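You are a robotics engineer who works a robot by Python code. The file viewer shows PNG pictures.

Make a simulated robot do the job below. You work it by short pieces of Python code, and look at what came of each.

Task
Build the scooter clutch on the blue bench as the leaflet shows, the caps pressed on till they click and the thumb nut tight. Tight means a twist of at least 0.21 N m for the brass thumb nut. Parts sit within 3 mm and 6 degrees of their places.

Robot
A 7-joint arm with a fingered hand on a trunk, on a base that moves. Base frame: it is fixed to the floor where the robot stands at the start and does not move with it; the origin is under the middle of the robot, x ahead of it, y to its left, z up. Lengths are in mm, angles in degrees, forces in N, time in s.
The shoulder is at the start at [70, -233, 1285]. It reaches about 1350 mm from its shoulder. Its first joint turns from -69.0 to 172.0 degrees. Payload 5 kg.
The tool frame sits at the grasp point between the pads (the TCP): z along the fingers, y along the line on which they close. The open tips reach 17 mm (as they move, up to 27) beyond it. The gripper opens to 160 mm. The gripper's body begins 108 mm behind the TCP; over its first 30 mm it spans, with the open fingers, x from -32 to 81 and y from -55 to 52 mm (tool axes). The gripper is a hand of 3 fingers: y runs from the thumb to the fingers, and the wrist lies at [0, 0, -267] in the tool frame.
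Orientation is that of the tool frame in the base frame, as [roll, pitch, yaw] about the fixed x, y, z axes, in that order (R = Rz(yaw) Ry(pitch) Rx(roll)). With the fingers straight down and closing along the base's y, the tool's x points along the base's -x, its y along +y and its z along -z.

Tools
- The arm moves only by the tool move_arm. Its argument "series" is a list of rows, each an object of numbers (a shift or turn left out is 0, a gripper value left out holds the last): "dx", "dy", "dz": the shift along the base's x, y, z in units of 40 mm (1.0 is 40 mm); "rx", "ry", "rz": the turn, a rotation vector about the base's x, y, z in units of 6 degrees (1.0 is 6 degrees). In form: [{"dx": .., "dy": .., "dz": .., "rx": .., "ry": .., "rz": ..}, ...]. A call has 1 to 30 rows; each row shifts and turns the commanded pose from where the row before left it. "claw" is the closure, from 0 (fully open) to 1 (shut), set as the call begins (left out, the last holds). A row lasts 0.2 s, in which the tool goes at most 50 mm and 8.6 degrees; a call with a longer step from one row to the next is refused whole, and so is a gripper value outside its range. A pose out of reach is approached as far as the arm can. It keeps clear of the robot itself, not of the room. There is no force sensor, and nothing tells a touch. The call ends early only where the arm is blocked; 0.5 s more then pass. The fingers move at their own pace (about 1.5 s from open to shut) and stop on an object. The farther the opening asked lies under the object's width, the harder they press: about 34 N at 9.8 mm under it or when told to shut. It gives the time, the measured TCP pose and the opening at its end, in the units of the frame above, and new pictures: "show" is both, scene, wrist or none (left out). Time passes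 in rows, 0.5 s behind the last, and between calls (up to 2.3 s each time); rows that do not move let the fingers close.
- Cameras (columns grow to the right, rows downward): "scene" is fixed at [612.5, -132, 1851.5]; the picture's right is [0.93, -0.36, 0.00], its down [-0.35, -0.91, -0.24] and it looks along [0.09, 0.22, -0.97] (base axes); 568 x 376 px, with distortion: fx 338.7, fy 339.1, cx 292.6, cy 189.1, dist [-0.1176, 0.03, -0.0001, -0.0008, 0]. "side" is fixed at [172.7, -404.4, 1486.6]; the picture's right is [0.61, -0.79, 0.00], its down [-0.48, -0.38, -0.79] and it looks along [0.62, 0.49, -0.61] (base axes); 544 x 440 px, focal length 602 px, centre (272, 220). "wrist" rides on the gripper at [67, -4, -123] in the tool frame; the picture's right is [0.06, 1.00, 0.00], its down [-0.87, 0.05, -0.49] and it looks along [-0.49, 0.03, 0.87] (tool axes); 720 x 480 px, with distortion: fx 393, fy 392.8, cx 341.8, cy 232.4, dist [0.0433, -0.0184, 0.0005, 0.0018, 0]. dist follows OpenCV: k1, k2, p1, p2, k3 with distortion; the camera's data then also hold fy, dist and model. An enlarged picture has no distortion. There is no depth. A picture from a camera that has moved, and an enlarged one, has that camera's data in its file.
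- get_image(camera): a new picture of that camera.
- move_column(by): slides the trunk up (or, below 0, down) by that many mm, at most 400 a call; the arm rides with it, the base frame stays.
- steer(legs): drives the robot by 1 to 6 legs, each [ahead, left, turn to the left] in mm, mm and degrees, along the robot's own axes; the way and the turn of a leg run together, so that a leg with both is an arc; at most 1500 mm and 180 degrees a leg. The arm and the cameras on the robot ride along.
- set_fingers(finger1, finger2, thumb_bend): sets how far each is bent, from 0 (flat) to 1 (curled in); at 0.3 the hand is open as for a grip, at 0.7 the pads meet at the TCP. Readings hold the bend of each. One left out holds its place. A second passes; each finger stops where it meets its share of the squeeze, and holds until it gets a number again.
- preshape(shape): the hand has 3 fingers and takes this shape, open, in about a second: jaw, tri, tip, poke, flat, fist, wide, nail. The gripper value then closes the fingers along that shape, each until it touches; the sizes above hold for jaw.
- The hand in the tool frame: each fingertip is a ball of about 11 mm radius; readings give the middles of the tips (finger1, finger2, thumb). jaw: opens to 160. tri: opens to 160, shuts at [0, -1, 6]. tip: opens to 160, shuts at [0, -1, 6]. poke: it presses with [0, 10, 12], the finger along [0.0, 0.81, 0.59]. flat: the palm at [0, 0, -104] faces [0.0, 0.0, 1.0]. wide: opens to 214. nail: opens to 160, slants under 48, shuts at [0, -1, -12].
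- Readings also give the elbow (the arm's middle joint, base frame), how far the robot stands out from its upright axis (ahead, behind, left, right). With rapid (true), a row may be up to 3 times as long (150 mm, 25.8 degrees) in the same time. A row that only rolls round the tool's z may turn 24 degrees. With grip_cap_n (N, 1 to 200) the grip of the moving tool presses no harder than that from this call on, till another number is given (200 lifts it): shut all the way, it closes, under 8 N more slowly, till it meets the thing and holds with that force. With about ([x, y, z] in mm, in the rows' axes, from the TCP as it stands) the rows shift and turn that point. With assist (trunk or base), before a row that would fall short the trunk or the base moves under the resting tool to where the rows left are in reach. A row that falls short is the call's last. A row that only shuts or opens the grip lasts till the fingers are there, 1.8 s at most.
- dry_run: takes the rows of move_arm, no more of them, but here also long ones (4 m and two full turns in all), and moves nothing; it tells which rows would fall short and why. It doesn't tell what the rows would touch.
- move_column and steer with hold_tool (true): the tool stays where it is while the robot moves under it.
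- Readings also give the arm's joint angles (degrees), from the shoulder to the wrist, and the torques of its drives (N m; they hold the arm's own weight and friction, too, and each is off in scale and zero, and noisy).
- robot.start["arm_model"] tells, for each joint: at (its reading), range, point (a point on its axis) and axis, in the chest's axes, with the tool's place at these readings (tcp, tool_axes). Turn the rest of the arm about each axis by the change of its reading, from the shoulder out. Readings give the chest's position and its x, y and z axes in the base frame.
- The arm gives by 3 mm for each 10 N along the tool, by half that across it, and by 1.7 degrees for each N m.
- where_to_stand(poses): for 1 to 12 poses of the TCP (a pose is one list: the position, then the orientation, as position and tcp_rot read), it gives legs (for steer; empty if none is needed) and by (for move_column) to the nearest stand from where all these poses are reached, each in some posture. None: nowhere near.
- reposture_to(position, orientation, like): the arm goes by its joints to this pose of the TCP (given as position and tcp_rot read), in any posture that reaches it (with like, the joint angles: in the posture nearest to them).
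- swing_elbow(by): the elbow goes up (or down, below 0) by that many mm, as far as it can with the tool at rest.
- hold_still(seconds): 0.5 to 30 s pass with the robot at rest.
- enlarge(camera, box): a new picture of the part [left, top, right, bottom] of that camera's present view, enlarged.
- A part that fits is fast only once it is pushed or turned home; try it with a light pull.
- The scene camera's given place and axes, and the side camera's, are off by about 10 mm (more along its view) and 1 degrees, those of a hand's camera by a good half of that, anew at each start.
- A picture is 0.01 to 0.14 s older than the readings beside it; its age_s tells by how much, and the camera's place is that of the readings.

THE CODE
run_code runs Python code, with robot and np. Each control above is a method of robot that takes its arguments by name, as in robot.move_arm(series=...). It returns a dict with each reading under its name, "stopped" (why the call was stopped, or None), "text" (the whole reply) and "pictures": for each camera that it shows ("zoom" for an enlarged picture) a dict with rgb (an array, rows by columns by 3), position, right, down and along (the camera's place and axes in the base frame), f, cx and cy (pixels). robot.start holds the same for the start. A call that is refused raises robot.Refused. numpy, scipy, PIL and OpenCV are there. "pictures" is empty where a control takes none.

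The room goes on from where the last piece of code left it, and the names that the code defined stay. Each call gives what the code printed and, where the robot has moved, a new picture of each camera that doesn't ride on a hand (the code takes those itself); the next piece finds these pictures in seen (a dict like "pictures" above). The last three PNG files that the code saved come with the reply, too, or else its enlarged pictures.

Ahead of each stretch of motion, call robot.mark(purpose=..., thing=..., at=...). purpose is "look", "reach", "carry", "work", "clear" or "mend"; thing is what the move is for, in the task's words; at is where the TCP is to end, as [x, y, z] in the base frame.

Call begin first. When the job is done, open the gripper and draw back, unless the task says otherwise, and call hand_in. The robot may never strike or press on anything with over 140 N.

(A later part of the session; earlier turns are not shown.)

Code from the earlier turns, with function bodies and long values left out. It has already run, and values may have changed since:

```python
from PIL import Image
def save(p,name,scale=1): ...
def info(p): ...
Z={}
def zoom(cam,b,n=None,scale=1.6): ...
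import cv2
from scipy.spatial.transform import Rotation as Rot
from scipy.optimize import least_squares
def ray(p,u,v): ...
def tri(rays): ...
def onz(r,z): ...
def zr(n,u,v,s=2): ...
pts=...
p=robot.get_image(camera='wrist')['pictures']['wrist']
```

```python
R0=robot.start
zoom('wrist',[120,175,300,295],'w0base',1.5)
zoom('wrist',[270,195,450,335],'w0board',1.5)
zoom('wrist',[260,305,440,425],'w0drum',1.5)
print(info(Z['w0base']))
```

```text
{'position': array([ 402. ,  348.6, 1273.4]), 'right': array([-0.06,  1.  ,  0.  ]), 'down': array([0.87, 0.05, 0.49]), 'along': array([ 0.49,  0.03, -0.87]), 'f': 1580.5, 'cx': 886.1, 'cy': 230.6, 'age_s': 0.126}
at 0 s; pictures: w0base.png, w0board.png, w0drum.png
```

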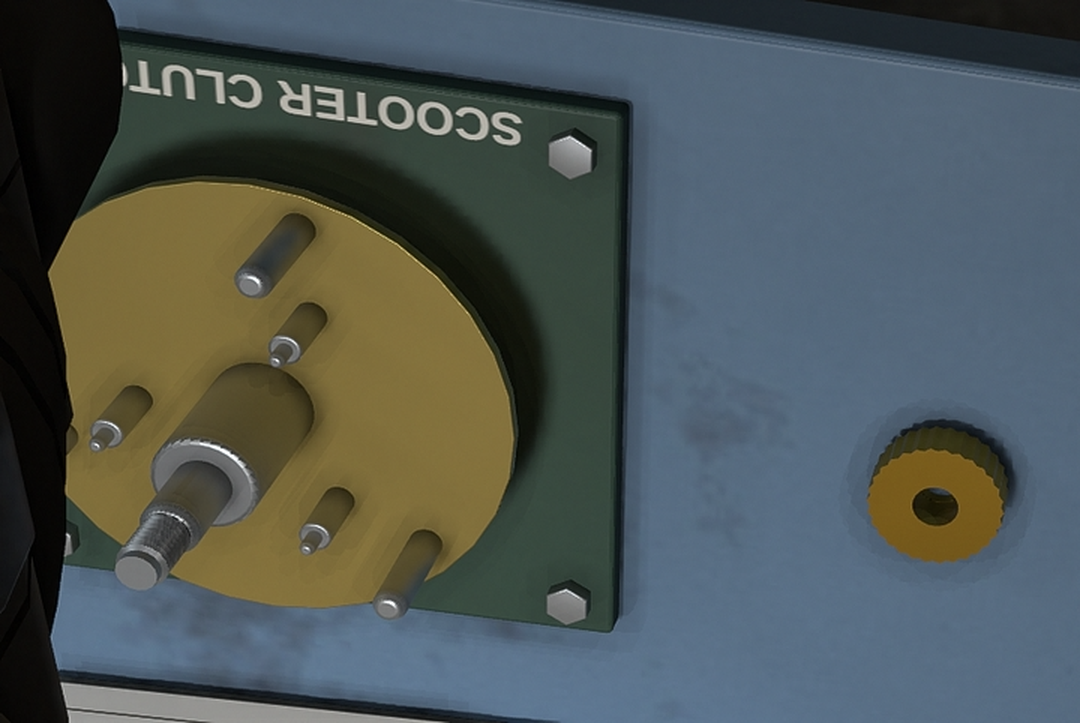

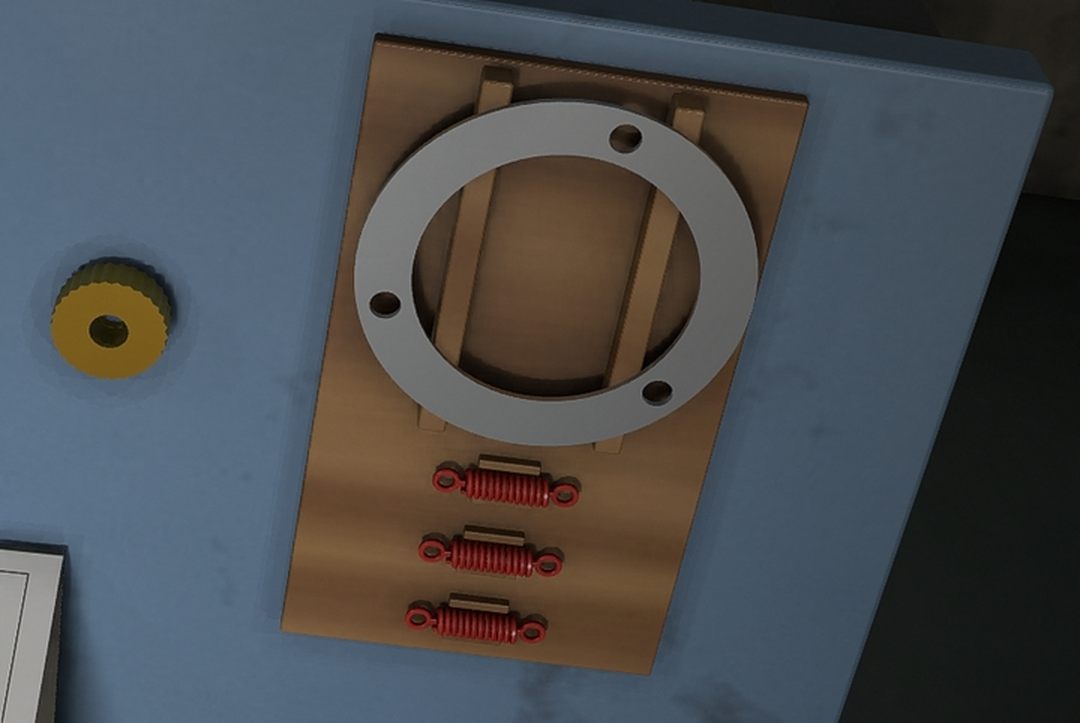

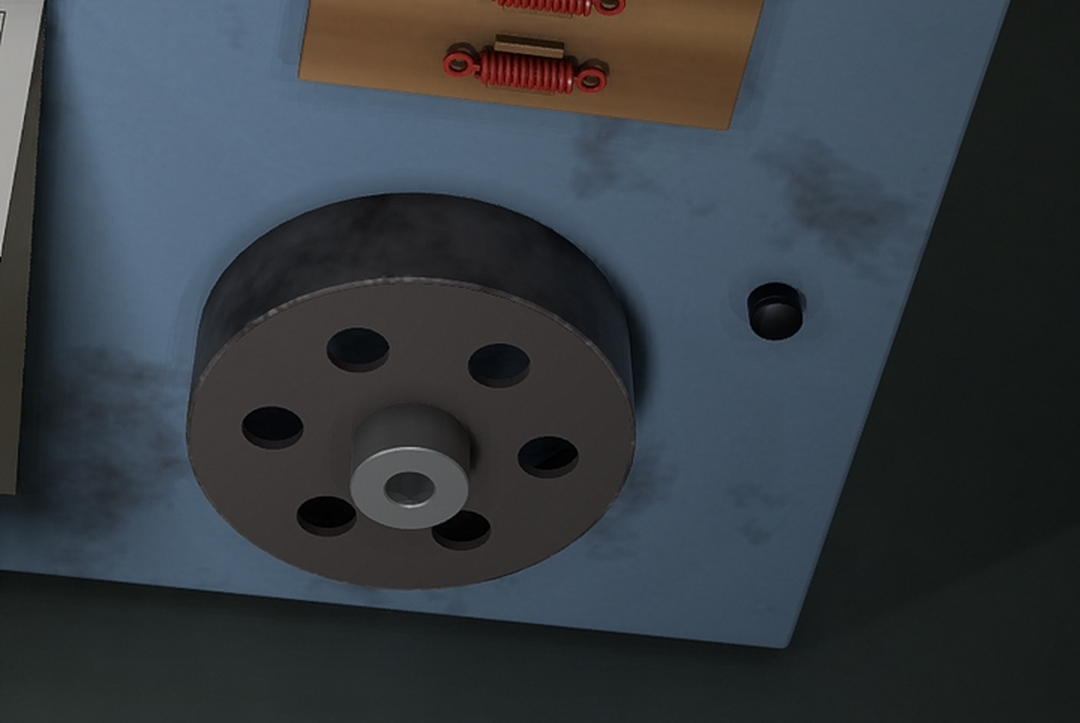

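```python
SC={'sbase':2,'sboard':2,'sshoes':2,'cbase':2,'cboard':2,'cshoes':2,'sshoe3':2,'sdrum':2,'w0base':1.5,'w0board':1.5,'w0drum':1.5}
CAM={n:('side' if n[0]=='s' else 'scene' if n[0]=='c' else 'wrist') for n in SC}
POSE={n:'p0' for n in SC}
OBS=[]
def Rcam(p):
    R=np.array([p['right'],p['down'],p['along']],float).T
    U,_,Vt=np.linalg.svd(R); return U@Vt
def add(img,sig=1.5,**kw):
    for k,(u,v) in kw.items():
        OBS[:]=[o for o in OBS if not(o[0]==img and o[1]==k)]
        OBS.append((img,k,u,v,sig))
for k,(a,b) in pts.items():
    if k.startswith('cap'): continue
    add(a[0],**{k:a[1:]}); add(b[0],**{k:b[1:]})
add('cbase',pinC=(641,205),postC=(628,287),boltSE=(840,552),boltSW=(411,671))
add('sbase',postC=(598,186))
add('w0base',shaft=(139,571),pinA=(250,285),pinC=(388,607),postA=(277,361),postB=(96,445),postC=(307,549),boltNW=(570,157),boltNE=(567,606),nut=(935,506))
add('w0board',nut=(108,331),ringh1=(625,138),ringh2=(657,393),ringh3=(385,304),spr1a=(566,495),spr1b=(446,480),spr2a=(549,564),spr2b=(432,550),spr3a=(534,631),spr3b=(419,617),boardSE=(281,630),boardNE=(651,674),boardSW=(375,41),boardNW=(807,102))
add('cboard',spr2a=(508,289),spr2b=(532,369),spr3a=(573,272),spr3b=(597,352),boardNW=(92,306),hub=(889,216),dh1=(788,216),dh2=(855,152),dh3=(952,175),dh4=(982,260),dh5=(915,326),dh6=(817,302))
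add('sboard',spr2a=(699,238),spr2b=(799,298),spr3a=(793,189),spr3b=(893,247))
add('sdrum',hub=(704,284),dh1=(499,395),dh2=(567,286),dh6=(644,473),spr3a=(102,672),spr3b=(233,747))
add('w0drum',hub=(409,488),dh1=(498,364),dh2=(548,456),dh6=(358,349),dh5=(272,427),dh4=(326,515))
add('sshoe3',shoe3h=(563,288),shoe3p=(340,503),shoe3s=(404,612))
add('cshoes',shoe3h=(893,424),shoe3p=(766,460),shoe3s=(759,503),shoe1s=(360,104),shoe2s=(472,431))
add('sshoes',shoe1s=(295,95),shoe2s=(798,386))
LEVEL=[['pinA','pinB','pinC'],['postA','postB','postC'],['boltNW','boltNE','boltSE','boltSW'],['ringh1','ringh2','ringh3'],['boardSE','boardNE','boardSW','boardNW'],['spr1a','spr1b','spr2a','spr2b','spr3a','spr3b'],['dh1','dh2','dh3','dh4','dh5','dh6'],['shoe1h','shoe2h','shoe3h','shoe1s','shoe2s','shoe3s'],['shoe1p','shoe2p','shoe3p']]
CORR={c:np.zeros(6) for c in ['side','scene','wrist']}
PCORR={}
PT={}
def campose(img,corr=None,pcorr=None):
    corr=CORR if corr is None else corr; pcorr=PCORR if pcorr is None else pcorr
    p=Z[img]; R=Rcam(p); o=np.array(p['position'],float); c=corr[CAM[img]]
    o=o+R@c[:3]; R=R@Rot.from_rotvec(np.radians(c[3:])).as_matrix()
    if CAM[img]=='wrist' and POSE[img] in pcorr:
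        q=pcorr[POSE[img]]; o=o+q[:3]; R=Rot.from_rotvec(np.radians(q[3:])).as_matrix()@R
    return o,R
def proj(img,X,cp=None):
    o,R=campose(img) if cp is None else cp
    p=Z[img]; s=SC[img]; c=(np.asarray(X,float)-o)@R
    return np.stack([(c[...,0]/c[...,2]*p['f']+p['cx'])*s-.5,(c[...,1]/c[...,2]*p['f']+p['cy'])*s-.5],-1)
def cray(img,u,v):
    o,R=campose(img); p=Z[img]; s=SC[img]
    d=R@np.array([((u+.5)/s-p['cx'])/p['f'],((v+.5)/s-p['cy'])/p['f'],1]); return o,d/np.linalg.norm(d)
EXTRA=[]
def BA(verbose=True,ps=(0.4,0.12)):
    names=sorted({o[1] for o in OBS}); cams=['side','scene','wrist']
    poses=sorted({POSE[o[0]] for o in OBS if CAM[o[0]]=='wrist'})
    X0=[]
    for n in names:
        if n in PT: X0.append(PT[n]); continue
        rs=[cray(o[0],o[2],o[3]) for o in OBS if o[1]==n]
        X0.append(tri(rs)[0] if len({(CAM[o[0]],POSE[o[0]] if CAM[o[0]]=='wrist' else 0) for o in OBS if o[1]==n})>1 else onz(rs[0],840))
    x0=np.concatenate([np.concatenate([CORR[c] for c in cams]),np.concatenate([PCORR.get(q,np.zeros(6)) for q in poses]),np.ravel(X0)])
    ix={n:i for i,n in enumerate(names)}; imgs=sorted({o[0] for o in OBS})
    G={im:[o for o in OBS if o[0]==im] for im in imgs}
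    GI={im:(np.array([ix[o[1]] for o in G[im]]),np.array([o[2:4] for o in G[im]],float),np.array([o[4] for o in G[im]])[:,None]) for im in imgs}
    def unpack(x):
        corr={c:x[6*i:6*i+6] for i,c in enumerate(cams)}
        pc={q:x[18+6*i:24+6*i] for i,q in enumerate(poses)}
        return corr,pc,x[18+6*len(poses):].reshape(-1,3)
    def res(x):
        corr,pc,X=unpack(x); r=[]
        for im in imgs:
            I,UV,S=GI[im]; r.append(((proj(im,X[I],campose(im,corr,pc))-UV)/S).ravel())
        for c in cams:
            k=0.55 if c=='wrist' else 1
            r.append(corr[c]/(np.array([7,7,12,.7,.7,.7])*k))
        for q in poses: r.append(pc[q]/np.array([ps[0]]*3+[ps[1]]*3))
        for L in LEVEL:
            z=np.array([X[ix[n],2] for n in L if n in ix])
            if len(z)>1: r.append((z-z.mean())/0.15)
        P={n:X[i] for n,i in ix.items()}
        for f in EXTRA: r.append(np.atleast_1d(f(P)))
        r.append(((X-np.array(X0))/300).ravel())
        return np.concatenate(r)
    s=least_squares(res,x0,loss='soft_l1',f_scale=2)
    corr,pc,X=unpack(s.x); CORR.update({k:v.copy() for k,v in corr.items()}); PCORR.update({k:v.copy() for k,v in pc.items()})
    for n,i in ix.items(): PT[n]=X[i].copy()
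    C=np.linalg.inv(s.jac.T@s.jac); sd=np.sqrt(np.diag(C)); sc,sp,sX=unpack(sd)
    for c in cams: print(c,CORR[c],'+-',sc[c])
    for q in poses: print(q,PCORR[q])
    for o in OBS:
        e=proj(o[0],PT[o[1]])-np.array(o[2:4])
        if np.linalg.norm(e)>2.2*o[4]: print('res',o[0],o[1],e)
    if verbose:
        for n in names:
            if verbose is True or any(n.startswith(v) for v in verbose): print(n,PT[n],sX[ix[n]])
BA()
```

```text
side [-5.72  5.86 -6.73 -0.33 -0.19  0.65] +- [4.98 4.73 7.61 0.14 0.25 0.2 ]
scene [ 0.93  1.49  5.65  0.32  0.25 -0.2 ] +- [4.82 4.33 7.62 0.21 0.22 0.29]
wrist [-0.11  2.7  -1.33  0.04  0.13 -0.32] +- [3.62 3.62 5.17 0.19 0.28 0.27]
p0 [ 0.02  0.    0.02 -0.    0.    0.03]
res cbase boltNE [3.57 0.5 ]
boardNE [837.21 442.21 800.32] [6.6  5.54 7.62]
boardNW [637.31 459.81 800.33] [5.18 5.28 7.61]
boardSE [826.55 327.42 800.31] [6.31 4.85 7.61]
boardSW [627.77 345.77 800.34] [4.9  4.5  7.61]
boltNE [752.64 188.   806.98] [5.54 4.3  7.46]
boltNW [631.97 199.23 806.99] [4.74 4.04 7.46]
boltSE [741.31  67.81 806.99] [5.4  4.35 7.46]
boltSW [621.07  78.6  806.99] [4.66 4.1  7.46]
dh1 [899.58 385.24 827.93] [6.98 5.29 7.41]
dh2 [934.22 401.47 827.92] [7.33 5.48 7.42]
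dh3 [965.7  379.2  827.92] [7.58 5.48 7.41]
dh4 [962.45 341.32 827.93] [7.49 5.26 7.41]
dh5 [927.81 325.16 827.92] [7.13 5.08 7.41]
dh6 [896.29 347.41 827.9 ] [6.88 5.08 7.41]
hub [931.05 363.5  843.37] [7.21 5.23 7.28]
leafS [ 775.73 -160.09  797.66] [5.74 5.56 7.55]
nut [715.73 277.69 809.1 ] [5.34 4.37 7.47]
pinA [642.26 147.27 853.47] [4.71 3.98 7.04]
pinB [697.21  88.43 853.51] [5.02 4.14 7.05]
pinC [720.81 165.32 853.51] [5.22 4.14 7.05]
postA [663.28 147.4  847.93] [4.84 4.03 7.1 ]
postB [686.73 106.41 848.02] [4.97 4.12 7.1 ]
postC [710.31 147.11 847.98] [5.15 4.14 7.1 ]
ringh1 [644.25 411.61 813.42] [5.1  4.89 7.49]
ringh2 [722.77 429.43 813.42] [5.65 5.16 7.49]
ringh3 [699.15 352.73 813.39] [5.34 4.64 7.49]
shaft [687.12 133.77 891.24] [4.93 4.03 6.75]
shoe1h [666.15 -17.94 811.82] [4.87 4.54 7.38]
shoe1p [720.16 -16.28 814.08] [5.22 4.64 7.36]
shoe1s [728.53  -1.36 811.81] [5.28 4.6  7.38]
shoe2h [ 657.91 -129.22  811.81] [4.88 5.11 7.38]
shoe2p [ 706.71 -151.82  814.07] [5.2  5.34 7.36]
shoe2s [ 721.33 -142.55  811.82] [5.29 5.31 7.38]
shoe3h [ 882.93 -201.53  811.81] [6.62 6.07 7.38]
shoe3p [ 828.76 -196.48  814.09] [6.16 5.9  7.36]
shoe3s [ 818.93 -210.13  811.82] [6.08 5.97 7.38]
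spr1a [765.46 408.7  805.91] [5.93 5.13 7.57]
spr1b [762.57 373.7  805.94] [5.84 4.91 7.57]
spr2a [791.5  406.17 805.92] [6.13 5.17 7.57]
spr2b [788.44 371.3  805.94] [6.04 4.96 7.57]
spr3a [817.6  403.98 805.89] [6.34 5.22 7.57]
spr3b [814.65 369.12 805.95] [6.25 5.   7.57]
at 0 s; pictures: none, as the robot has not moved
```

```python
def shot(cam,b,n,scale=2,pose=None):
    p=zoom(cam,b,n,scale); SC[n]=scale; CAM[n]=cam; POSE[n]=pose or CURPOSE; return p
CURPOSE='p0'
shot('side',[190,30,530,340],'sleaf',2)
shot('scene',[215,50,445,325],'cleaf',2.4)
```

```text
at 0 s; pictures: sleaf.png, cleaf.png
```

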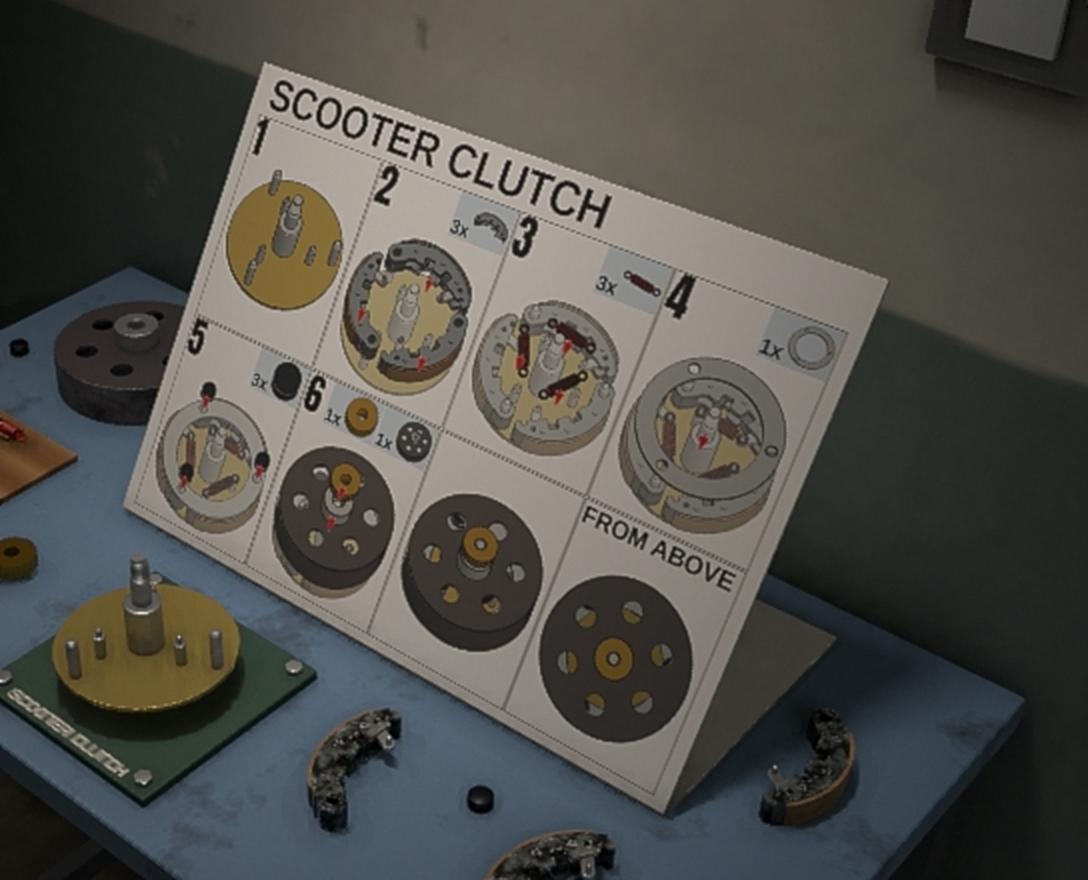

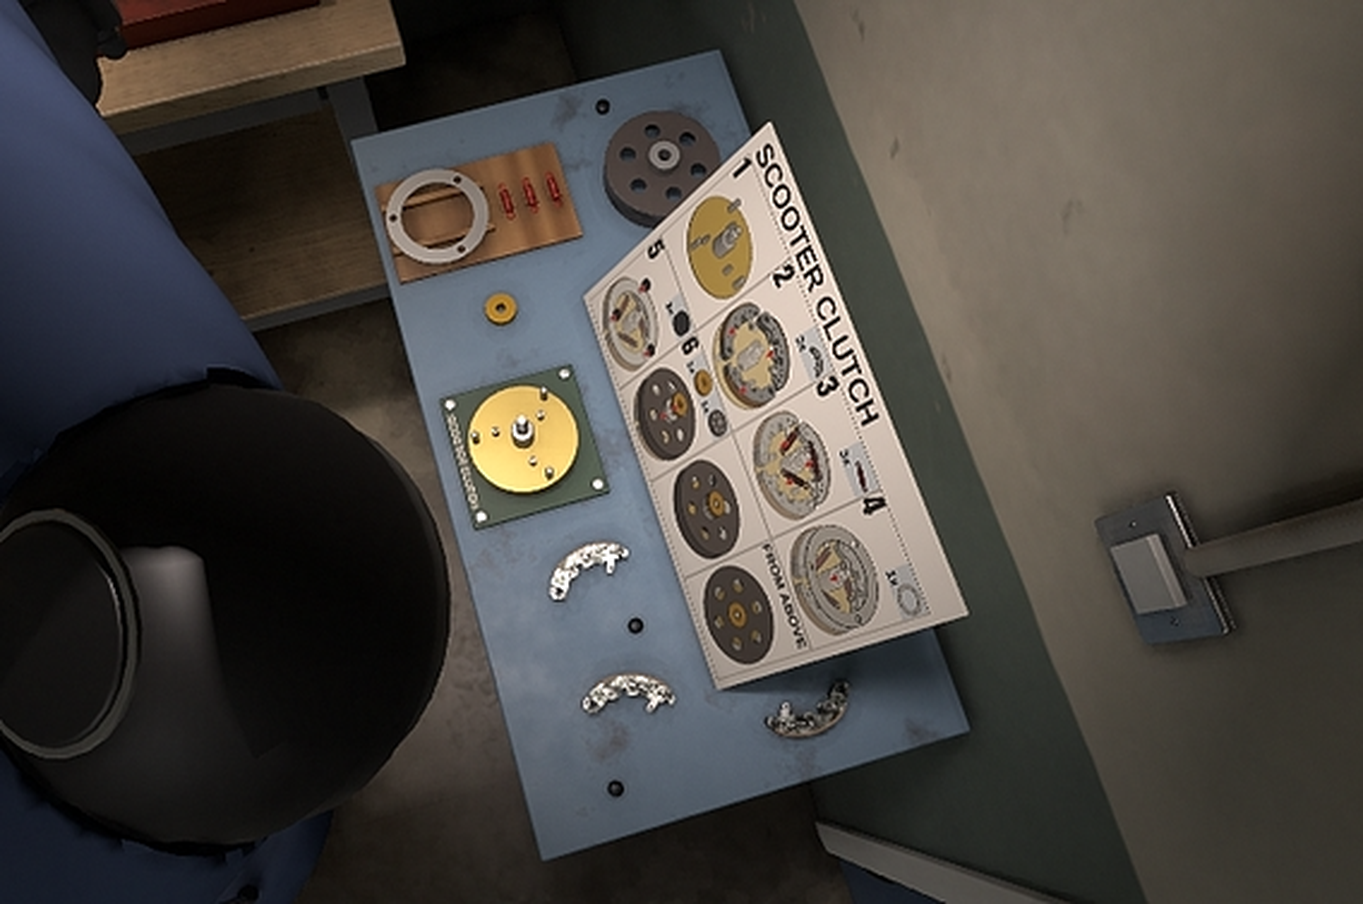

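```python
add('sleaf',sig=2,leafTN=(264,62),leafTS=(887,280),leafN=(123,505),tabNE=(130,267),tabSE=(1025,700),boltSE=(293,665),boltSW=(142,775))
add('cleaf',sig=2,leafTN=(769,122),leafTS=(969,614),leafN=(583,297),tabNE=(719,50),tabSE=(969,730),tabNW=(351,140),tabSW=(543,860))
add('w0board',sig=3,tabNW=(1053,88)); add('w0drum',sig=3,tabNE=(788,648))
add('sdrum',sig=3,tabNE=(683,46))
LEVEL+= [['tabNE','tabSE','tabNW','tabSW'],['leafTN','leafTS'],['leafN','leafS']]
BA(verbose=['leaf','tab','shaft','bolt'])
zt=PT['tabNE'][2]
print('prop foot',onz(cray('sleaf',836,638),zt))
print('switch',tri([cray('sleaf',928,55),cray('cleaf',1096,521)]))
for n,a,b in [('cap1',('sshoes',544,270),('cshoes',415,273)),('cap2',('sshoes',897,781),('cshoes',369,653)),('cap3',('sdrum',220,368),('cboard',720,81))]:
    print(n,tri([cray(*a),cray(*b)]))
```

```text
side [-5.31  5.6  -7.7  -0.41 -0.15  0.6 ] +- [4.95 4.67 7.59 0.13 0.25 0.2 ]
scene [ 0.61  0.85  5.12  0.22  0.31 -0.22] +- [4.76 4.27 7.6  0.2  0.21 0.29]
wrist [-0.16  2.56 -0.58  0.08  0.06 -0.36] +- [3.61 3.59 5.12 0.19 0.28 0.27]
p0 [ 0.02 -0.    0.01 -0.01  0.01  0.03]
res cbase boltNE [3.49 0.56]
boltNE [753.07 187.05 805.55] [5.45 4.23 7.35]
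boltNW [632.24 198.29 805.57] [4.67 3.97 7.35]
boltSE [741.77  66.77 805.56] [5.3  4.28 7.35]
boltSW [621.32  77.57 805.56] [4.58 4.03 7.35]
leafN [803.96 262.05 797.04] [6.13 4.89 7.46]
leafS [ 776.06 -161.64  797.02] [5.64 5.47 7.46]
leafTN [ 955.14  252.65 1059.83] [7.07 4.95 5.72]
leafTS [ 928.59 -169.84 1059.82] [6.73 5.78 5.72]
shaft [687.49 132.87 890.05] [4.85 3.97 6.66]
tabNE [1055.82  486.88  792.74] [8.77 6.52 7.72]
tabNW [631.78 524.68 792.74] [5.28 5.89 7.72]
tabSE [ 987.18 -283.94  792.74] [7.75 6.91 7.72]
tabSW [ 564.23 -246.2   792.74] [4.99 6.07 7.72]
prop foot [ 971.86 -173.42  792.74]
switch (array([1002.59, -141.56, 1144.96]), [0.4332138284366138, 0.4332138284364803])
cap1 (array([725.11, -75.9 , 801.13]), [0.14968292014474052, 0.14968292014468315])
cap2 (array([ 650.54, -210.06,  801.46]), [0.049101567334610324, 0.04910156733451812])
cap3 (array([904.49, 463.01, 800.83]), [0.028899164705614207, 0.028899164705451473])
at 0 s; pictures: none, as the robot has not moved
```

```python
def draw(img,curves,out,pts=None):
    from PIL import ImageDraw
    p=Z[img]; s=SC[img]
    im=Image.fromarray(np.asarray(p['rgb']).astype(np.uint8)); im=im.resize((int(im.width*s),int(im.height*s)),Image.LANCZOS)
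    d=ImageDraw.Draw(im)
    for c in curves:
        uv=proj(img,c); d.line([tuple(q) for q in uv],fill=(0,255,0),width=1)
    for X in (pts or []):
        u,v=proj(img,X); d.line([(u-5,v),(u+5,v)],fill=(255,0,255)); d.line([(u,v-5),(u,v+5)],fill=(255,0,255))
    im.save(out)
def circ(c,r,z=None,n=60):
    t=np.linspace(0,2*np.pi,n+1); z=c[2] if z is None else z
    return np.stack([c[0]+r*np.cos(t),c[1]+r*np.sin(t),np.full_like(t,z)],1)
def zat(img,u,v,xy):
    o,d=cray(img,u,v); t=((np.array(xy[:2])-o[:2])@d[:2])/(d[:2]@d[:2]); return (o+t*d)[2]
def mmpp(img,X):
    o,R=campose(img); return ((X-o)@R[:,2])/Z[img]['f']/SC[img]
S=PT['shaft'];A=PT['pinA'];B=PT['pinB'];pa=PT['postA'];pb=PT['postB']
k=mmpp('sbase',S); print('mm/px',k,mmpp('sbase',A),mmpp('sbase',pa))
print('shaft: thread d',(581-506)*k,'mid d',(588-505)*k,'big d',(630-479)*k,'z step',zat('sbase',545,152,S),'shoulder',zat('sbase',554,243,S),'foot',zat('sbase',567,405,S))
print('pin d',(305-255)*mmpp('sbase',A),'top',A[2],'foot',zat('sbase',295,526,A),zat('sbase',845,489,B))
print('post d',(410-362)*mmpp('sbase',pa),'small d',(395-372)*mmpp('sbase',pa),'top',pa[2],'shoulder',zat('sbase',386,377,pa),zat('sbase',699,402,pb),'foot',zat('sbase',393,450,pa))
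print('plate d',(932-206)*mmpp('sbase',S-[0,0,60]))
C=(PT['pinA']+PT['pinB']+PT['pinC'])/3
for n in ['pinA','pinB','pinC','postA','postB','postC','shaft']:
    d=PT[n]-C; print(n,np.hypot(*d[:2]),np.degrees(np.arctan2(d[1],d[0])),PT[n][2])
shot('side',[320,312,390,369],'sshoe2',2)
shot('side',[125,165,181,210],'sspr',2)
shot('wrist',[320,275,380,325],'w0spr',1.5)
```

```text
mm/px 0.14438922378088587 0.14470175215880776 0.1471987668847324
shaft: thread d 10.82919178356644 mid d 11.984305573813527 big d 21.802772790913767 z step 875.1196668622903 shoulder 857.7525544048245 foot 825.9210148360048
pin d 7.235087607940388 top 852.2177504288287 foot 826.7848114639372 826.4010157099982
post d 7.065540810467155 small d 3.3855716383488454 top 846.660722203022 shoulder 841.0341745708696 841.4348122756179 foot 826.5945244141585
plate d 108.88851980766341
pinA 46.591965028278025 163.03728961215975 852.2177504288287
pinB 46.49407555551687 -76.94811581314798 852.2636369218097
pinC 46.5328299014602 42.940196163709736 852.2618724011371
postA 27.223827184715905 149.72877706350914 846.660722203022
postB 27.318517389944045 -90.03446344990824 846.7637272616045
postC 27.1311666150438 29.678495370928005 846.7051162529946
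shaft 0.3983122887197245 21.045226519525354 890.0526362232473
at 0 s; pictures: sshoe2.png, sspr.png, w0spr.png
```

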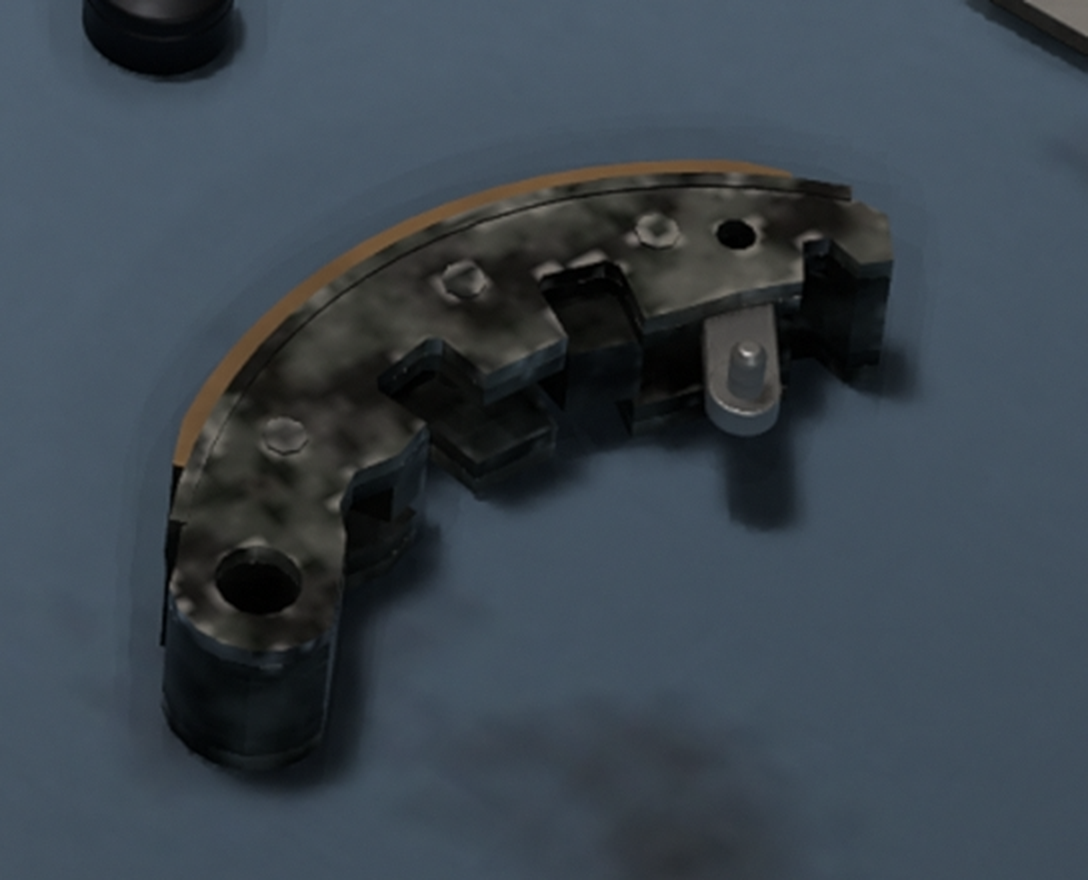

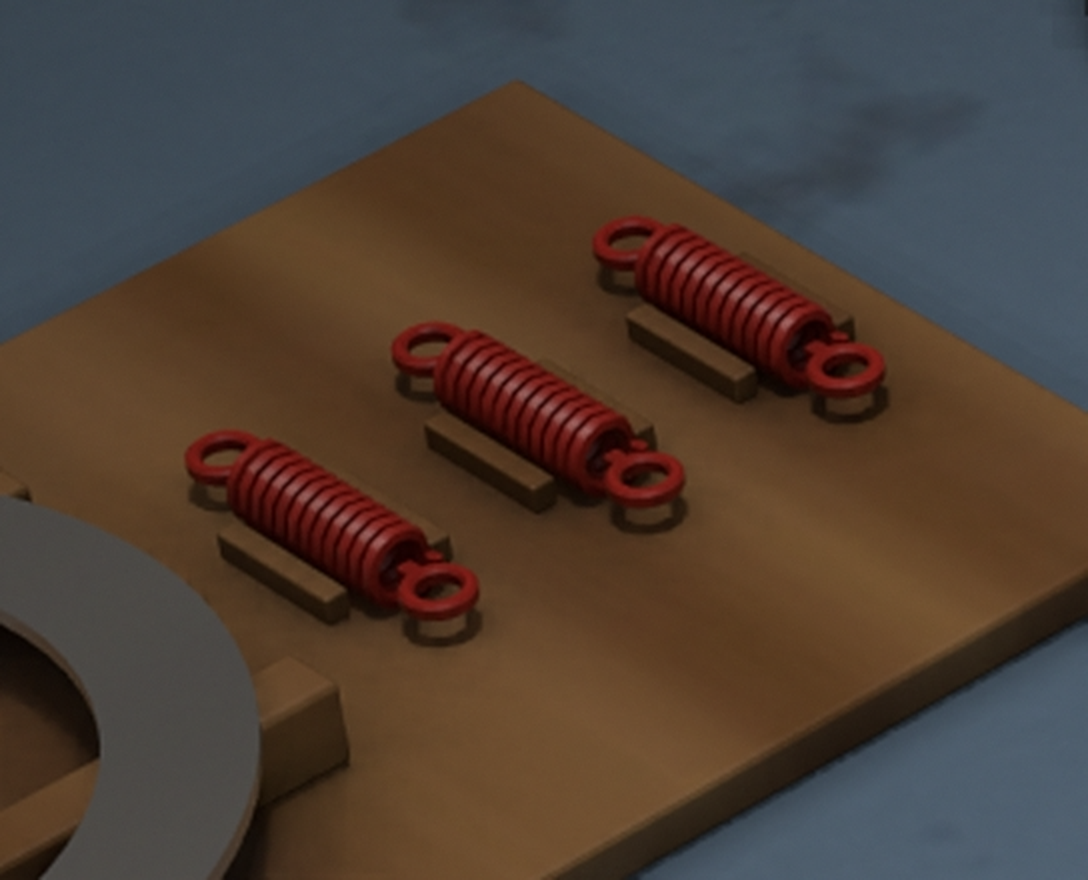

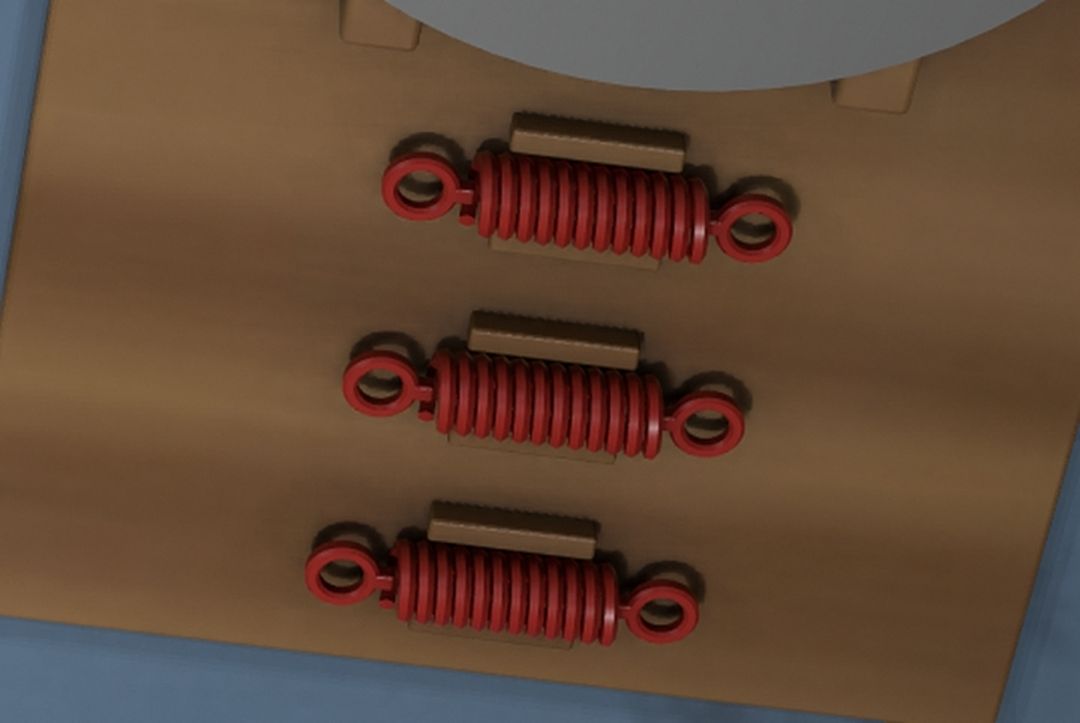

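```python
from PIL import ImageDraw
def rect(img,c,z,half,ppm=10,ang=0,grid=10,out=None,over=None):
    hx,hy=(half,half) if np.isscalar(half) else half
    nx,ny=int(2*hx*ppm),int(2*hy*ppm)
    a,b=np.meshgrid((np.arange(nx)+.5)/ppm-hx,hy-(np.arange(ny)+.5)/ppm)
    ca,sa=np.cos(np.radians(ang)),np.sin(np.radians(ang))
    X=np.stack([c[0]+ca*a-sa*b,c[1]+sa*a+ca*b,np.full_like(a,z)],-1)
    uv=(proj(img,X)+.5)/SC[img]-.5
    im=cv2.remap(np.asarray(Z[img]['rgb']).astype(np.uint8),uv[...,0].astype(np.float32),uv[...,1].astype(np.float32),cv2.INTER_CUBIC)
    if out is None: return im
    I=Image.fromarray((255*(im/255.)**0.7).astype(np.uint8)); d=ImageDraw.Draw(I)
    if grid:
        for gx in np.arange(-(hx//grid)*grid,hx,grid):
            for gy in np.arange(-(hy//grid)*grid,hy,grid):
                u,v=(gx+hx)*ppm,(hy-gy)*ppm; d.line([(u-3,v),(u+3,v)],fill=(255,255,0)); d.line([(u,v-3),(u,v+3)],fill=(255,255,0))
            d.text(((gx+hx)*ppm,2),'%d'%gx,fill=(255,255,0))
        for gy in np.arange(-(hy//grid)*grid,hy,grid): d.text((2,(hy-gy)*ppm),'%d'%gy,fill=(255,255,0))
    for cv in (over or []):
        q=np.asarray(cv)[:,:2]-np.asarray(c[:2]); a=ca*q[:,0]+sa*q[:,1]; b=-sa*q[:,0]+ca*q[:,1]
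        d.line(list(zip((a+hx)*ppm,(hy-b)*ppm)),fill=(0,255,0))
    I.save(out); return im
def R2(a): a=np.radians(a); return np.array([[np.cos(a),-np.sin(a)],[np.sin(a),np.cos(a)]])
def ang(v): return np.degrees(np.arctan2(v[1],v[0]))
def pol(r,a): return R2(a)@np.array([r,0.])
for i in '123':
    h,p,s=[PT['shoe'+i+k][:2] for k in 'hps']
    print(i,np.linalg.norm(p-h),np.linalg.norm(s-h),ang(p-h),ang(s-h)-ang(p-h))
print([np.linalg.norm(PT['spr%da'%i]-PT['spr%db'%i]) for i in (1,2,3)])
# model frame: centre at origin, pivot at (46.5,0)
piv=pol(46.5,0); post=pol(27.2,-13.2); L=54.1
from scipy.optimize import brentq
a=brentq(lambda a:np.linalg.norm(piv+pol(L,a)-post)-35,-160,-130); tab=piv+pol(L,a); print(a,tab,np.hypot(*tab),ang(tab))
A_HP=a
def shoeframe(h,p):
    th=ang(p[:2]-h[:2])-A_HP; return h[:2]-R2(th)@piv,th
for i,img in (('1','cshoes'),('2','sshoe2'),('3','sshoe3')):
    c,th=shoeframe(PT['shoe'+i+'h'],PT['shoe'+i+'p']); print(i,c,th)
    m=c+pol(35,th-50)
    rect(img,m,PT['shoe1h'][2],(55,35),10,th+40,out='r%s.png'%i,over=[circ([*c,0],r) for r in (38,55)]+[circ(PT['shoe'+i+'h'],4.1)])
```

```text
1 54.10060917370442 64.60806227393772 1.7548519390709245 13.120850566568413
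2 53.87195942480606 64.90545642706067 -24.844992430475074 12.968905077911076
3 54.48517510582717 64.6538398651508 174.65663160365114 -347.00839827086236
[np.float64(35.13919031846456), np.float64(35.02931256429462), np.float64(34.99301808971755)]
-143.51669995748387 [  3.   -32.17] 32.30700945132142 -84.6683869411719
1 [704.63 -45.74] 145.2715518965548
2 [ 680.56 -171.43] 118.67170752700879
3 [ 849.03 -172.04] 318.173331561135
at 0 s; pictures: r1.png, r2.png, r3.png
```

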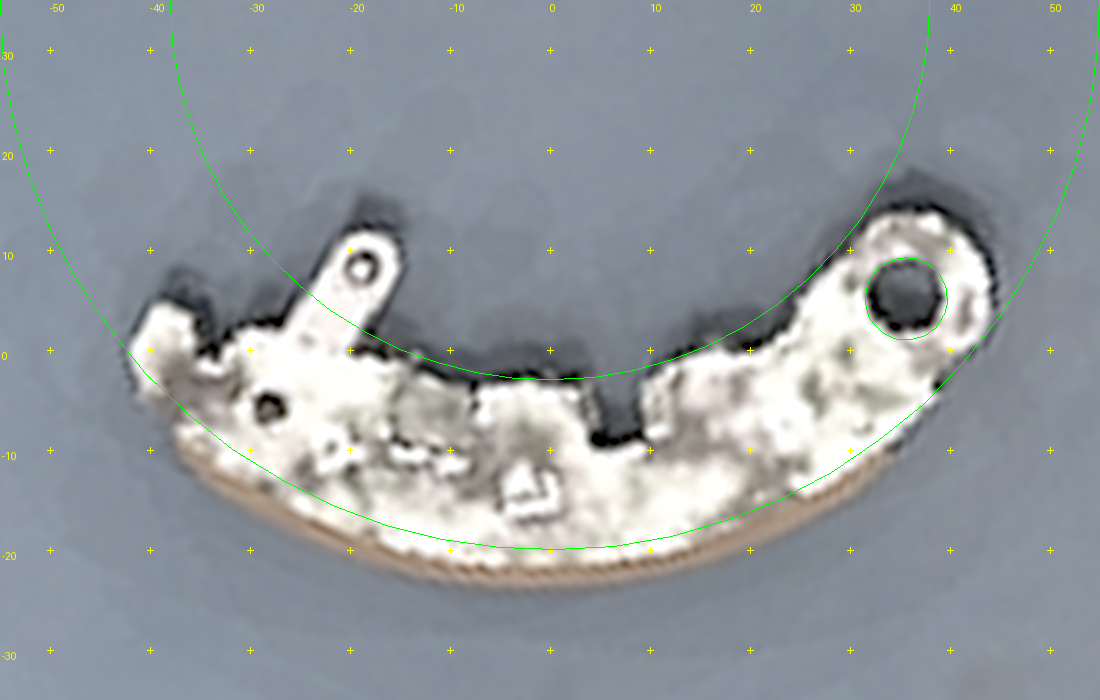

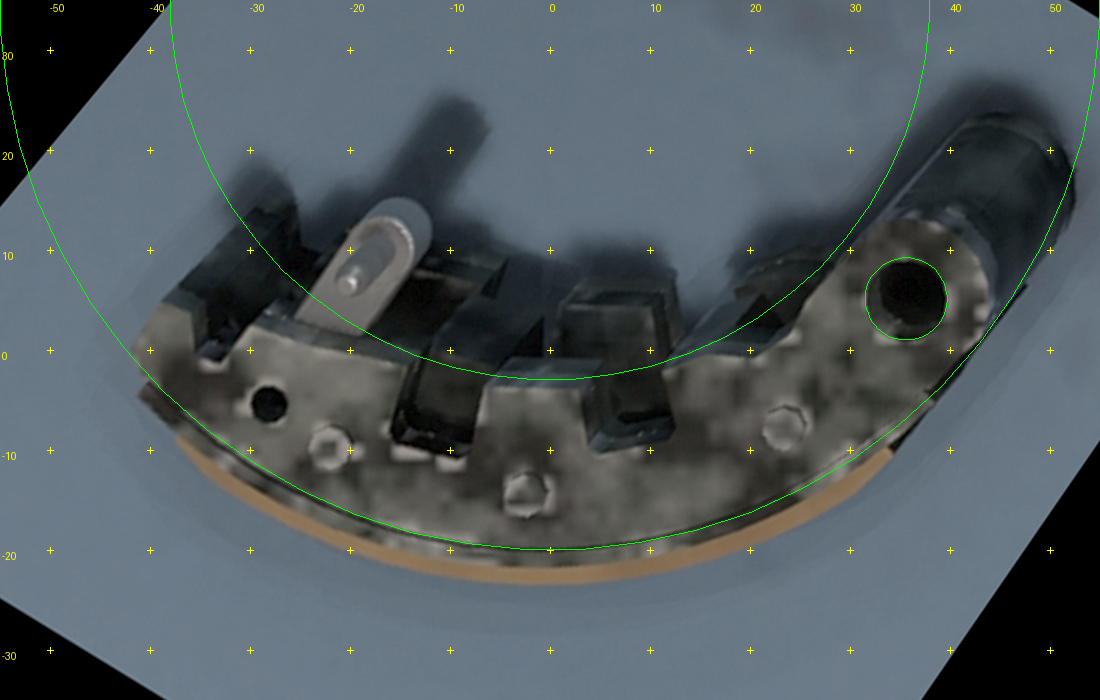

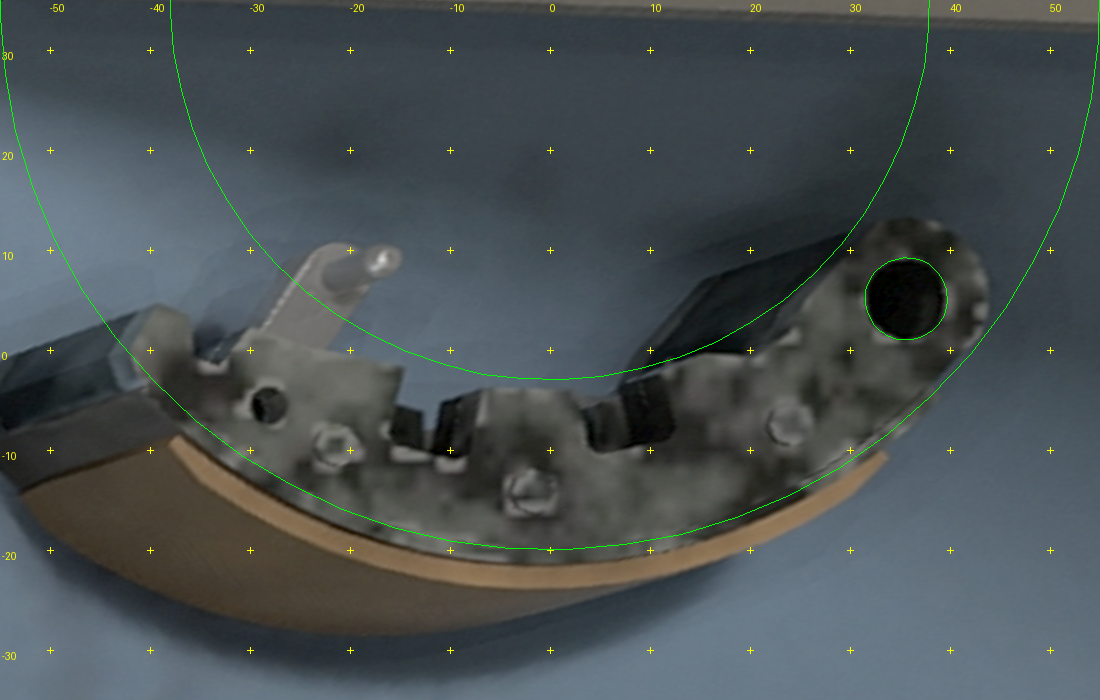

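```python
shot('scene',[85,0,185,80],'chand',2)
def Rtool(phi,lean=0,pitch=0):
    # phi: heading of tool y; lean: top of the hand toward +y tool; pitch: top of the hand toward +x tool
    f=np.radians(phi); y=np.array([np.cos(f),np.sin(f),0]); z=np.array([0,0,-1.]); x=np.cross(y,z)
    R=np.array([x,y,z]).T
    return R@Rot.from_euler('x',lean,degrees=True).as_matrix()@Rot.from_euler('y',-pitch,degrees=True).as_matrix()
def rpy(R): return Rot.from_matrix(R).as_euler('xyz',degrees=True)
def Rof(r): return Rot.from_euler('xyz',r['tcp_rot'],degrees=True).as_matrix()
print(Rtool(90,10)[:,2],Rtool(90,0,10)[:,2])
CMD=[np.array(R0['position'],float),Rof(R0)]
def row(p0,Ra,p1,Rb):
    d=(p1-p0)/40; w=Rot.from_matrix(Rb@Ra.T).as_rotvec(degrees=True)/6
    return dict(zip(['dx','dy','dz','rx','ry','rz'],[float(v) for v in (*d,*w)]))
def dry(wps,start=None):
    p,R=start or CMD; rows=[]
    for q,Q in wps:
        q=np.array(q,float); rows.append(row(p,R,q,Q)); p,R=q,Q
    r=robot.dry_run(series=rows); print(r['text']); return r
r=dry([((700,5,900),Rtool(93)),((700,5,805),Rtool(93)),((670,178,900),Rtool(111)),((670,178,838),Rtool(111)),((700,-125,900),Rtool(67)),((700,-125,805),Rtool(67)),((735,125,838),Rtool(-9))])
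print(r.keys())
r=dry([((700,5,900),Rtool(93)),((700,-100,900),Rtool(180)),((846,-220,900),Rtool(266)),((846,-220,805),Rtool(266)),((657,95,840),Rtool(231))])
r=dry([((700,5,900),Rtool(93)),((700,-100,900),Rtool(0)),((846,-220,900),Rtool(266)),((846,-220,805),Rtool(266)),((657,95,840),Rtool(231))])
r=dry([((931,363,900),Rtool(0)),((931,363,835),Rtool(0)),((904,463,800),Rtool(0)),((815,386,800),Rtool(0))])
```

```text
[-0.   -0.17 -0.98] [ 0.17 -0.   -0.98]
would fall short: row 7 (row 7: joint 5, 7 at its end (1 is at the shoulder); short by 19.0 mm and 6.0 degrees; another posture of the arm reaches the last pose; with assist the robot looks for a place from which the rows are in reach)
fingertips at the last pose, as now bent (base frame): [[825.0, 126.0, 832.0], [821.0, 96.0, 832.0], [643.0, 140.0, 834.0]]
dict_keys(['stopped', 'text', 'would fall short', 'fingertips at the last pose, as now bent (base frame)', 'pictures'])
every row is in reach
fingertips at the last pose, as now bent (base frame): [[611.0, 16.0, 834.0], [588.0, 35.0, 834.0], [714.0, 167.0, 836.0]]
would fall short: row 3, 4, 5 (row 3: joint 5, 7 at its end (1 is at the shoulder); short by 170.0 mm and 86.0 degrees; another posture of the arm reaches the last pose; with assist the robot looks for a place from which the rows are in reach)
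fingertips at the last pose, as now bent (base frame): [[611.0, 16.0, 834.0], [588.0, 35.0, 834.0], [714.0, 167.0, 836.0]]
would fall short: row 1, 2, 3, 4 (row 1: joint 2, 5 at its end (1 is at the shoulder); short by 107.0 mm and 18.0 degrees; no clear posture reaches the last pose from here; it does with the base 100.0 mm ahead and 0.0 to the left; it does with the tool turned by [11.0, 11.0, 0.0] degrees about the base axes; with assist the robot looks for a place from which the rows are in reach)
fingertips at the last pose, as now bent (base frame): [[904.0, 401.0, 794.0], [904.0, 371.0, 794.0], [722.0, 386.0, 796.0]]
at 0 s; pictures: scene, side, chand.png
```

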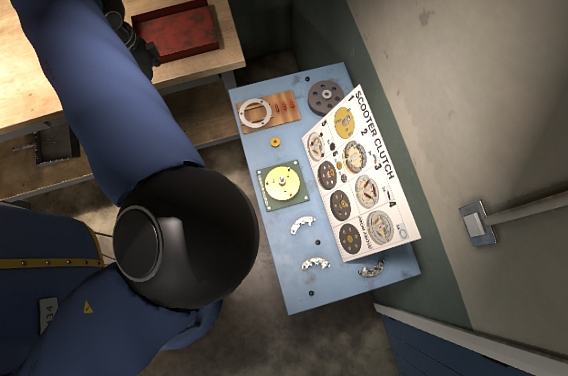

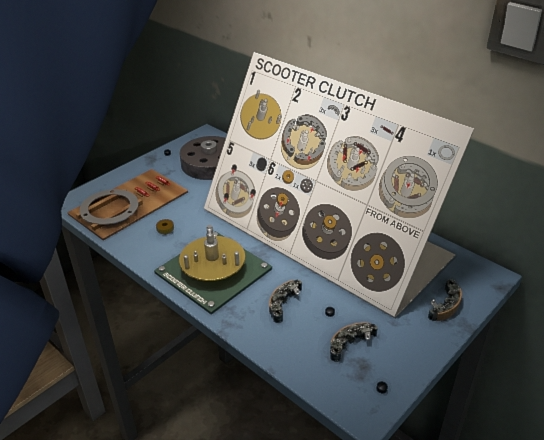

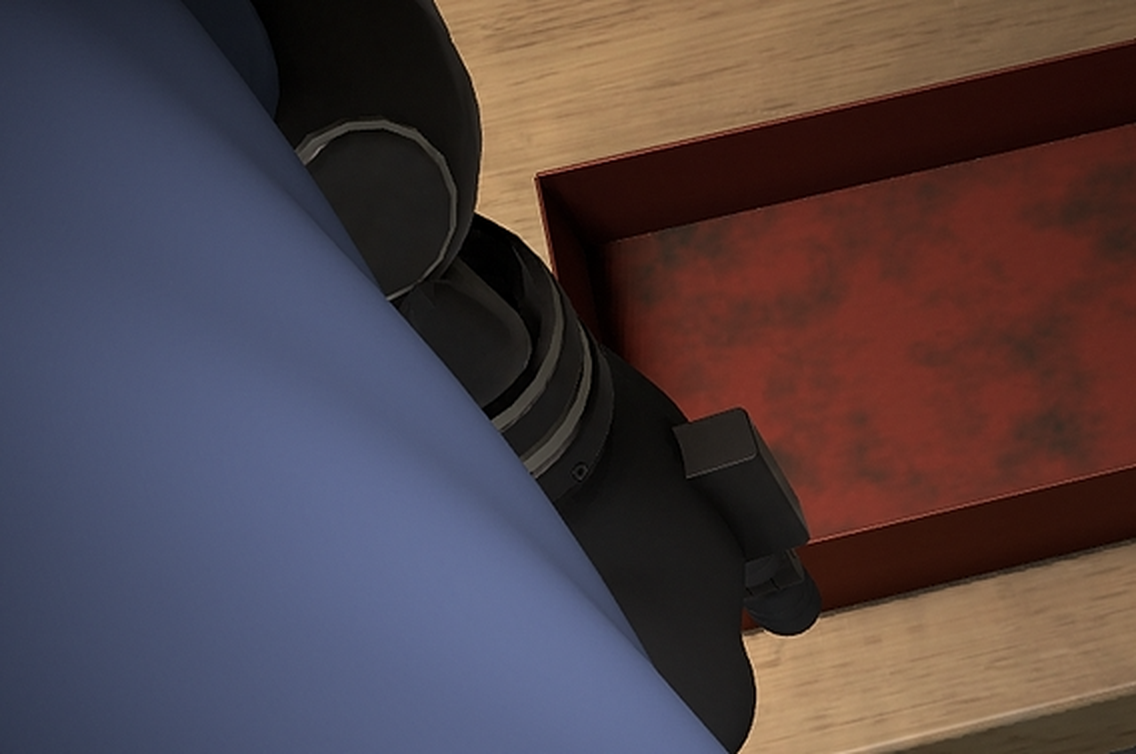

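```python
AM=R0['arm_model']; q_at=np.array(AM['at']); RNG=np.array(AM['range']); PTS=np.array(AM['point']); AX=np.array(AM['axis']); AX/=np.linalg.norm(AX,axis=1)[:,None]
def fk(q,chest=None):
    cp,cR=chest or CHEST
    R=np.eye(3); t=np.zeros(3); J=[]
    for i in range(7):
        J.append(R@PTS[i]+t)
        Ri=Rot.from_rotvec(AX[i]*np.radians(q[i]-q_at[i])).as_matrix()
        t=t+R@(PTS[i]-Ri@PTS[i]); R=R@Ri
    p=R@np.array(AM['tcp'])+t; Q=R@np.array(AM['tool_axes']).T
    return cp+cR@p,cR@Q,[cp+cR@j for j in J]
def chestof(r): return np.array(r['chest position'],float),np.array(r['chest axes'],float).T
CHEST=chestof(R0)
p,Q,J=fk(R0['joint angles']); print(p,rpy(Q),np.array(J))
def ik(p,R,q0,chest=None,elz=None):
    def f(q):
        a,B,J=fk(q,chest)
        r=[*(a-p),*(Rot.from_matrix(B@R.T).as_rotvec(degrees=True)*5),*((q-q0)*0.002)]
        if elz is not None: r.append((J[3][2]-elz)*0.05)
        return r
    s=least_squares(f,np.clip(q0,RNG[:,0]+.1,RNG[:,1]-.1),bounds=(RNG[:,0],RNG[:,1]))
    return s.x,np.linalg.norm(s.fun[:6]),fk(s.x,chest)[2][3]
np.set_printoptions(precision=1)
for p in [(687,133,850),(700,-60,805),(846,-220,805),(790,388,800)]:
  for elz in (1500,1400,1300,1200,1100):
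    q,e,el=ik(np.array(p,float),Rtool(180),np.array([80,20,-60,80,-30,60,0.]),elz=elz); print(p,elz,q,round(e,1),el)
np.set_printoptions(precision=2)
```

```text
[ 465.62  354.09 1153.29] [179.95   0.22 179.98] [[  71.2  -145.4  1284.55]
 [  71.2  -233.3  1284.55]
 [ 213.13 -196.04 1367.16]
 [ 536.81  -72.17 1556.65]
 [ 424.43  335.14 1503.24]
 [ 464.54  353.76 1420.1 ]
 [ 464.77  353.91 1365.1 ]]
(687, 133, 850) 1500 [ 115.3   -3.4 -134.3  100.8  -41.3   17.3   11.6] 0.0 [ 587.7 -173.1 1500. ]
(687, 133, 850) 1400 [ 103.6    4.7 -117.6   98.8  -62.     9.5    3.2] 0.0 [ 621.9 -245.7 1400. ]
(687, 133, 850) 1300 [  92.4    8.5 -102.4   96.7  -77.8    1.    -2. ] 0.0 [ 631.9 -280.  1300. ]
(687, 133, 850) 1200 [ 87.5   9.2 -95.8  95.8 -84.   -3.   -3.5] 0.2 [ 630.8 -286.6 1256.7]
(687, 133, 850) 1100 [ 87.5   9.3 -95.8  95.8 -84.   -3.1  -3.6] 0.7 [ 630.7 -287.  1256. ]
(700, -60, 805) 1500 [ 115.9    9.4 -146.1  108.5  -34.8   10.6    1.2] 0.0 [ 586.3 -304.3 1500. ]
(700, -60, 805) 1400 [ 104.8   20.5 -127.1  107.   -55.9    4.6   -6.6] 0.0 [ 595.8 -401.4 1400. ]
(700, -60, 805) 1300 [  93.1   26.2 -109.5  105.5  -71.8   -2.1  -11.5] 0.0 [ 590.8 -449.  1300. ]
(700, -60, 805) 1200 [ 82.4  28.1 -94.2 104.  -84.   -8.4 -14.3] 0.1 [ 579.4 -464.8 1214.2]
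(700, -60, 805) 1100 [ 82.3  28.2 -94.1 104.  -84.   -8.4 -14.3] 0.5 [ 579.1 -465.2 1213.4]
(846, -220, 805) 1500 [ 111.4   20.6 -147.    90.2  -40.8   19.9  -21.9] 0.1 [ 578.9 -411.6 1449.7]
(846, -220, 805) 1400 [ 105.9   26.3 -134.5   88.7  -53.    15.   -28.3] 0.0 [ 574.1 -458.3 1400. ]
(846, -220, 805) 1300 [  93.4   32.9 -111.    85.9  -71.1    4.2  -36.8] 0.0 [ 561.8 -508.7 1300. ]
(846, -220, 805) 1200 [ 81.6  34.6 -90.4  83.4 -84.   -6.3 -41.5] 0.1 [ 549.6 -521.2 1213.5]
(846, -220, 805) 1100 [ 81.5  34.6 -90.3  83.4 -84.   -6.4 -41.5] 0.5 [ 549.3 -521.6 1212.8]
(790, 388, 800) 1500 [  88.6  -23.  -110.1   45.9  -73.8   12.4  -19. ] 6.5 [ 573.9   18.7 1259.7]
(790, 388, 800) 1400 [  86.9  -23.  -106.3   44.1  -76.5    8.7  -21.4] 5.5 [ 572.7   19.4 1246.7]
(790, 388, 800) 1300 [  84.5  -23.  -100.7   41.7  -79.8    2.9  -24.5] 4.5 [ 570.7   20.2 1229.2]
(790, 388, 800) 1200 [ 81.3 -23.  -92.6  39.1 -83.6  -5.7 -28.1] 4.1 [ 567.4   20.8 1206.7]
(790, 388, 800) 1100 [ 80.9 -23.  -91.6  38.8 -84.   -6.8 -28.5] 4.2 [ 566.9   20.8 1203.8]
at 0 s; pictures: none, as the robot has not moved
```

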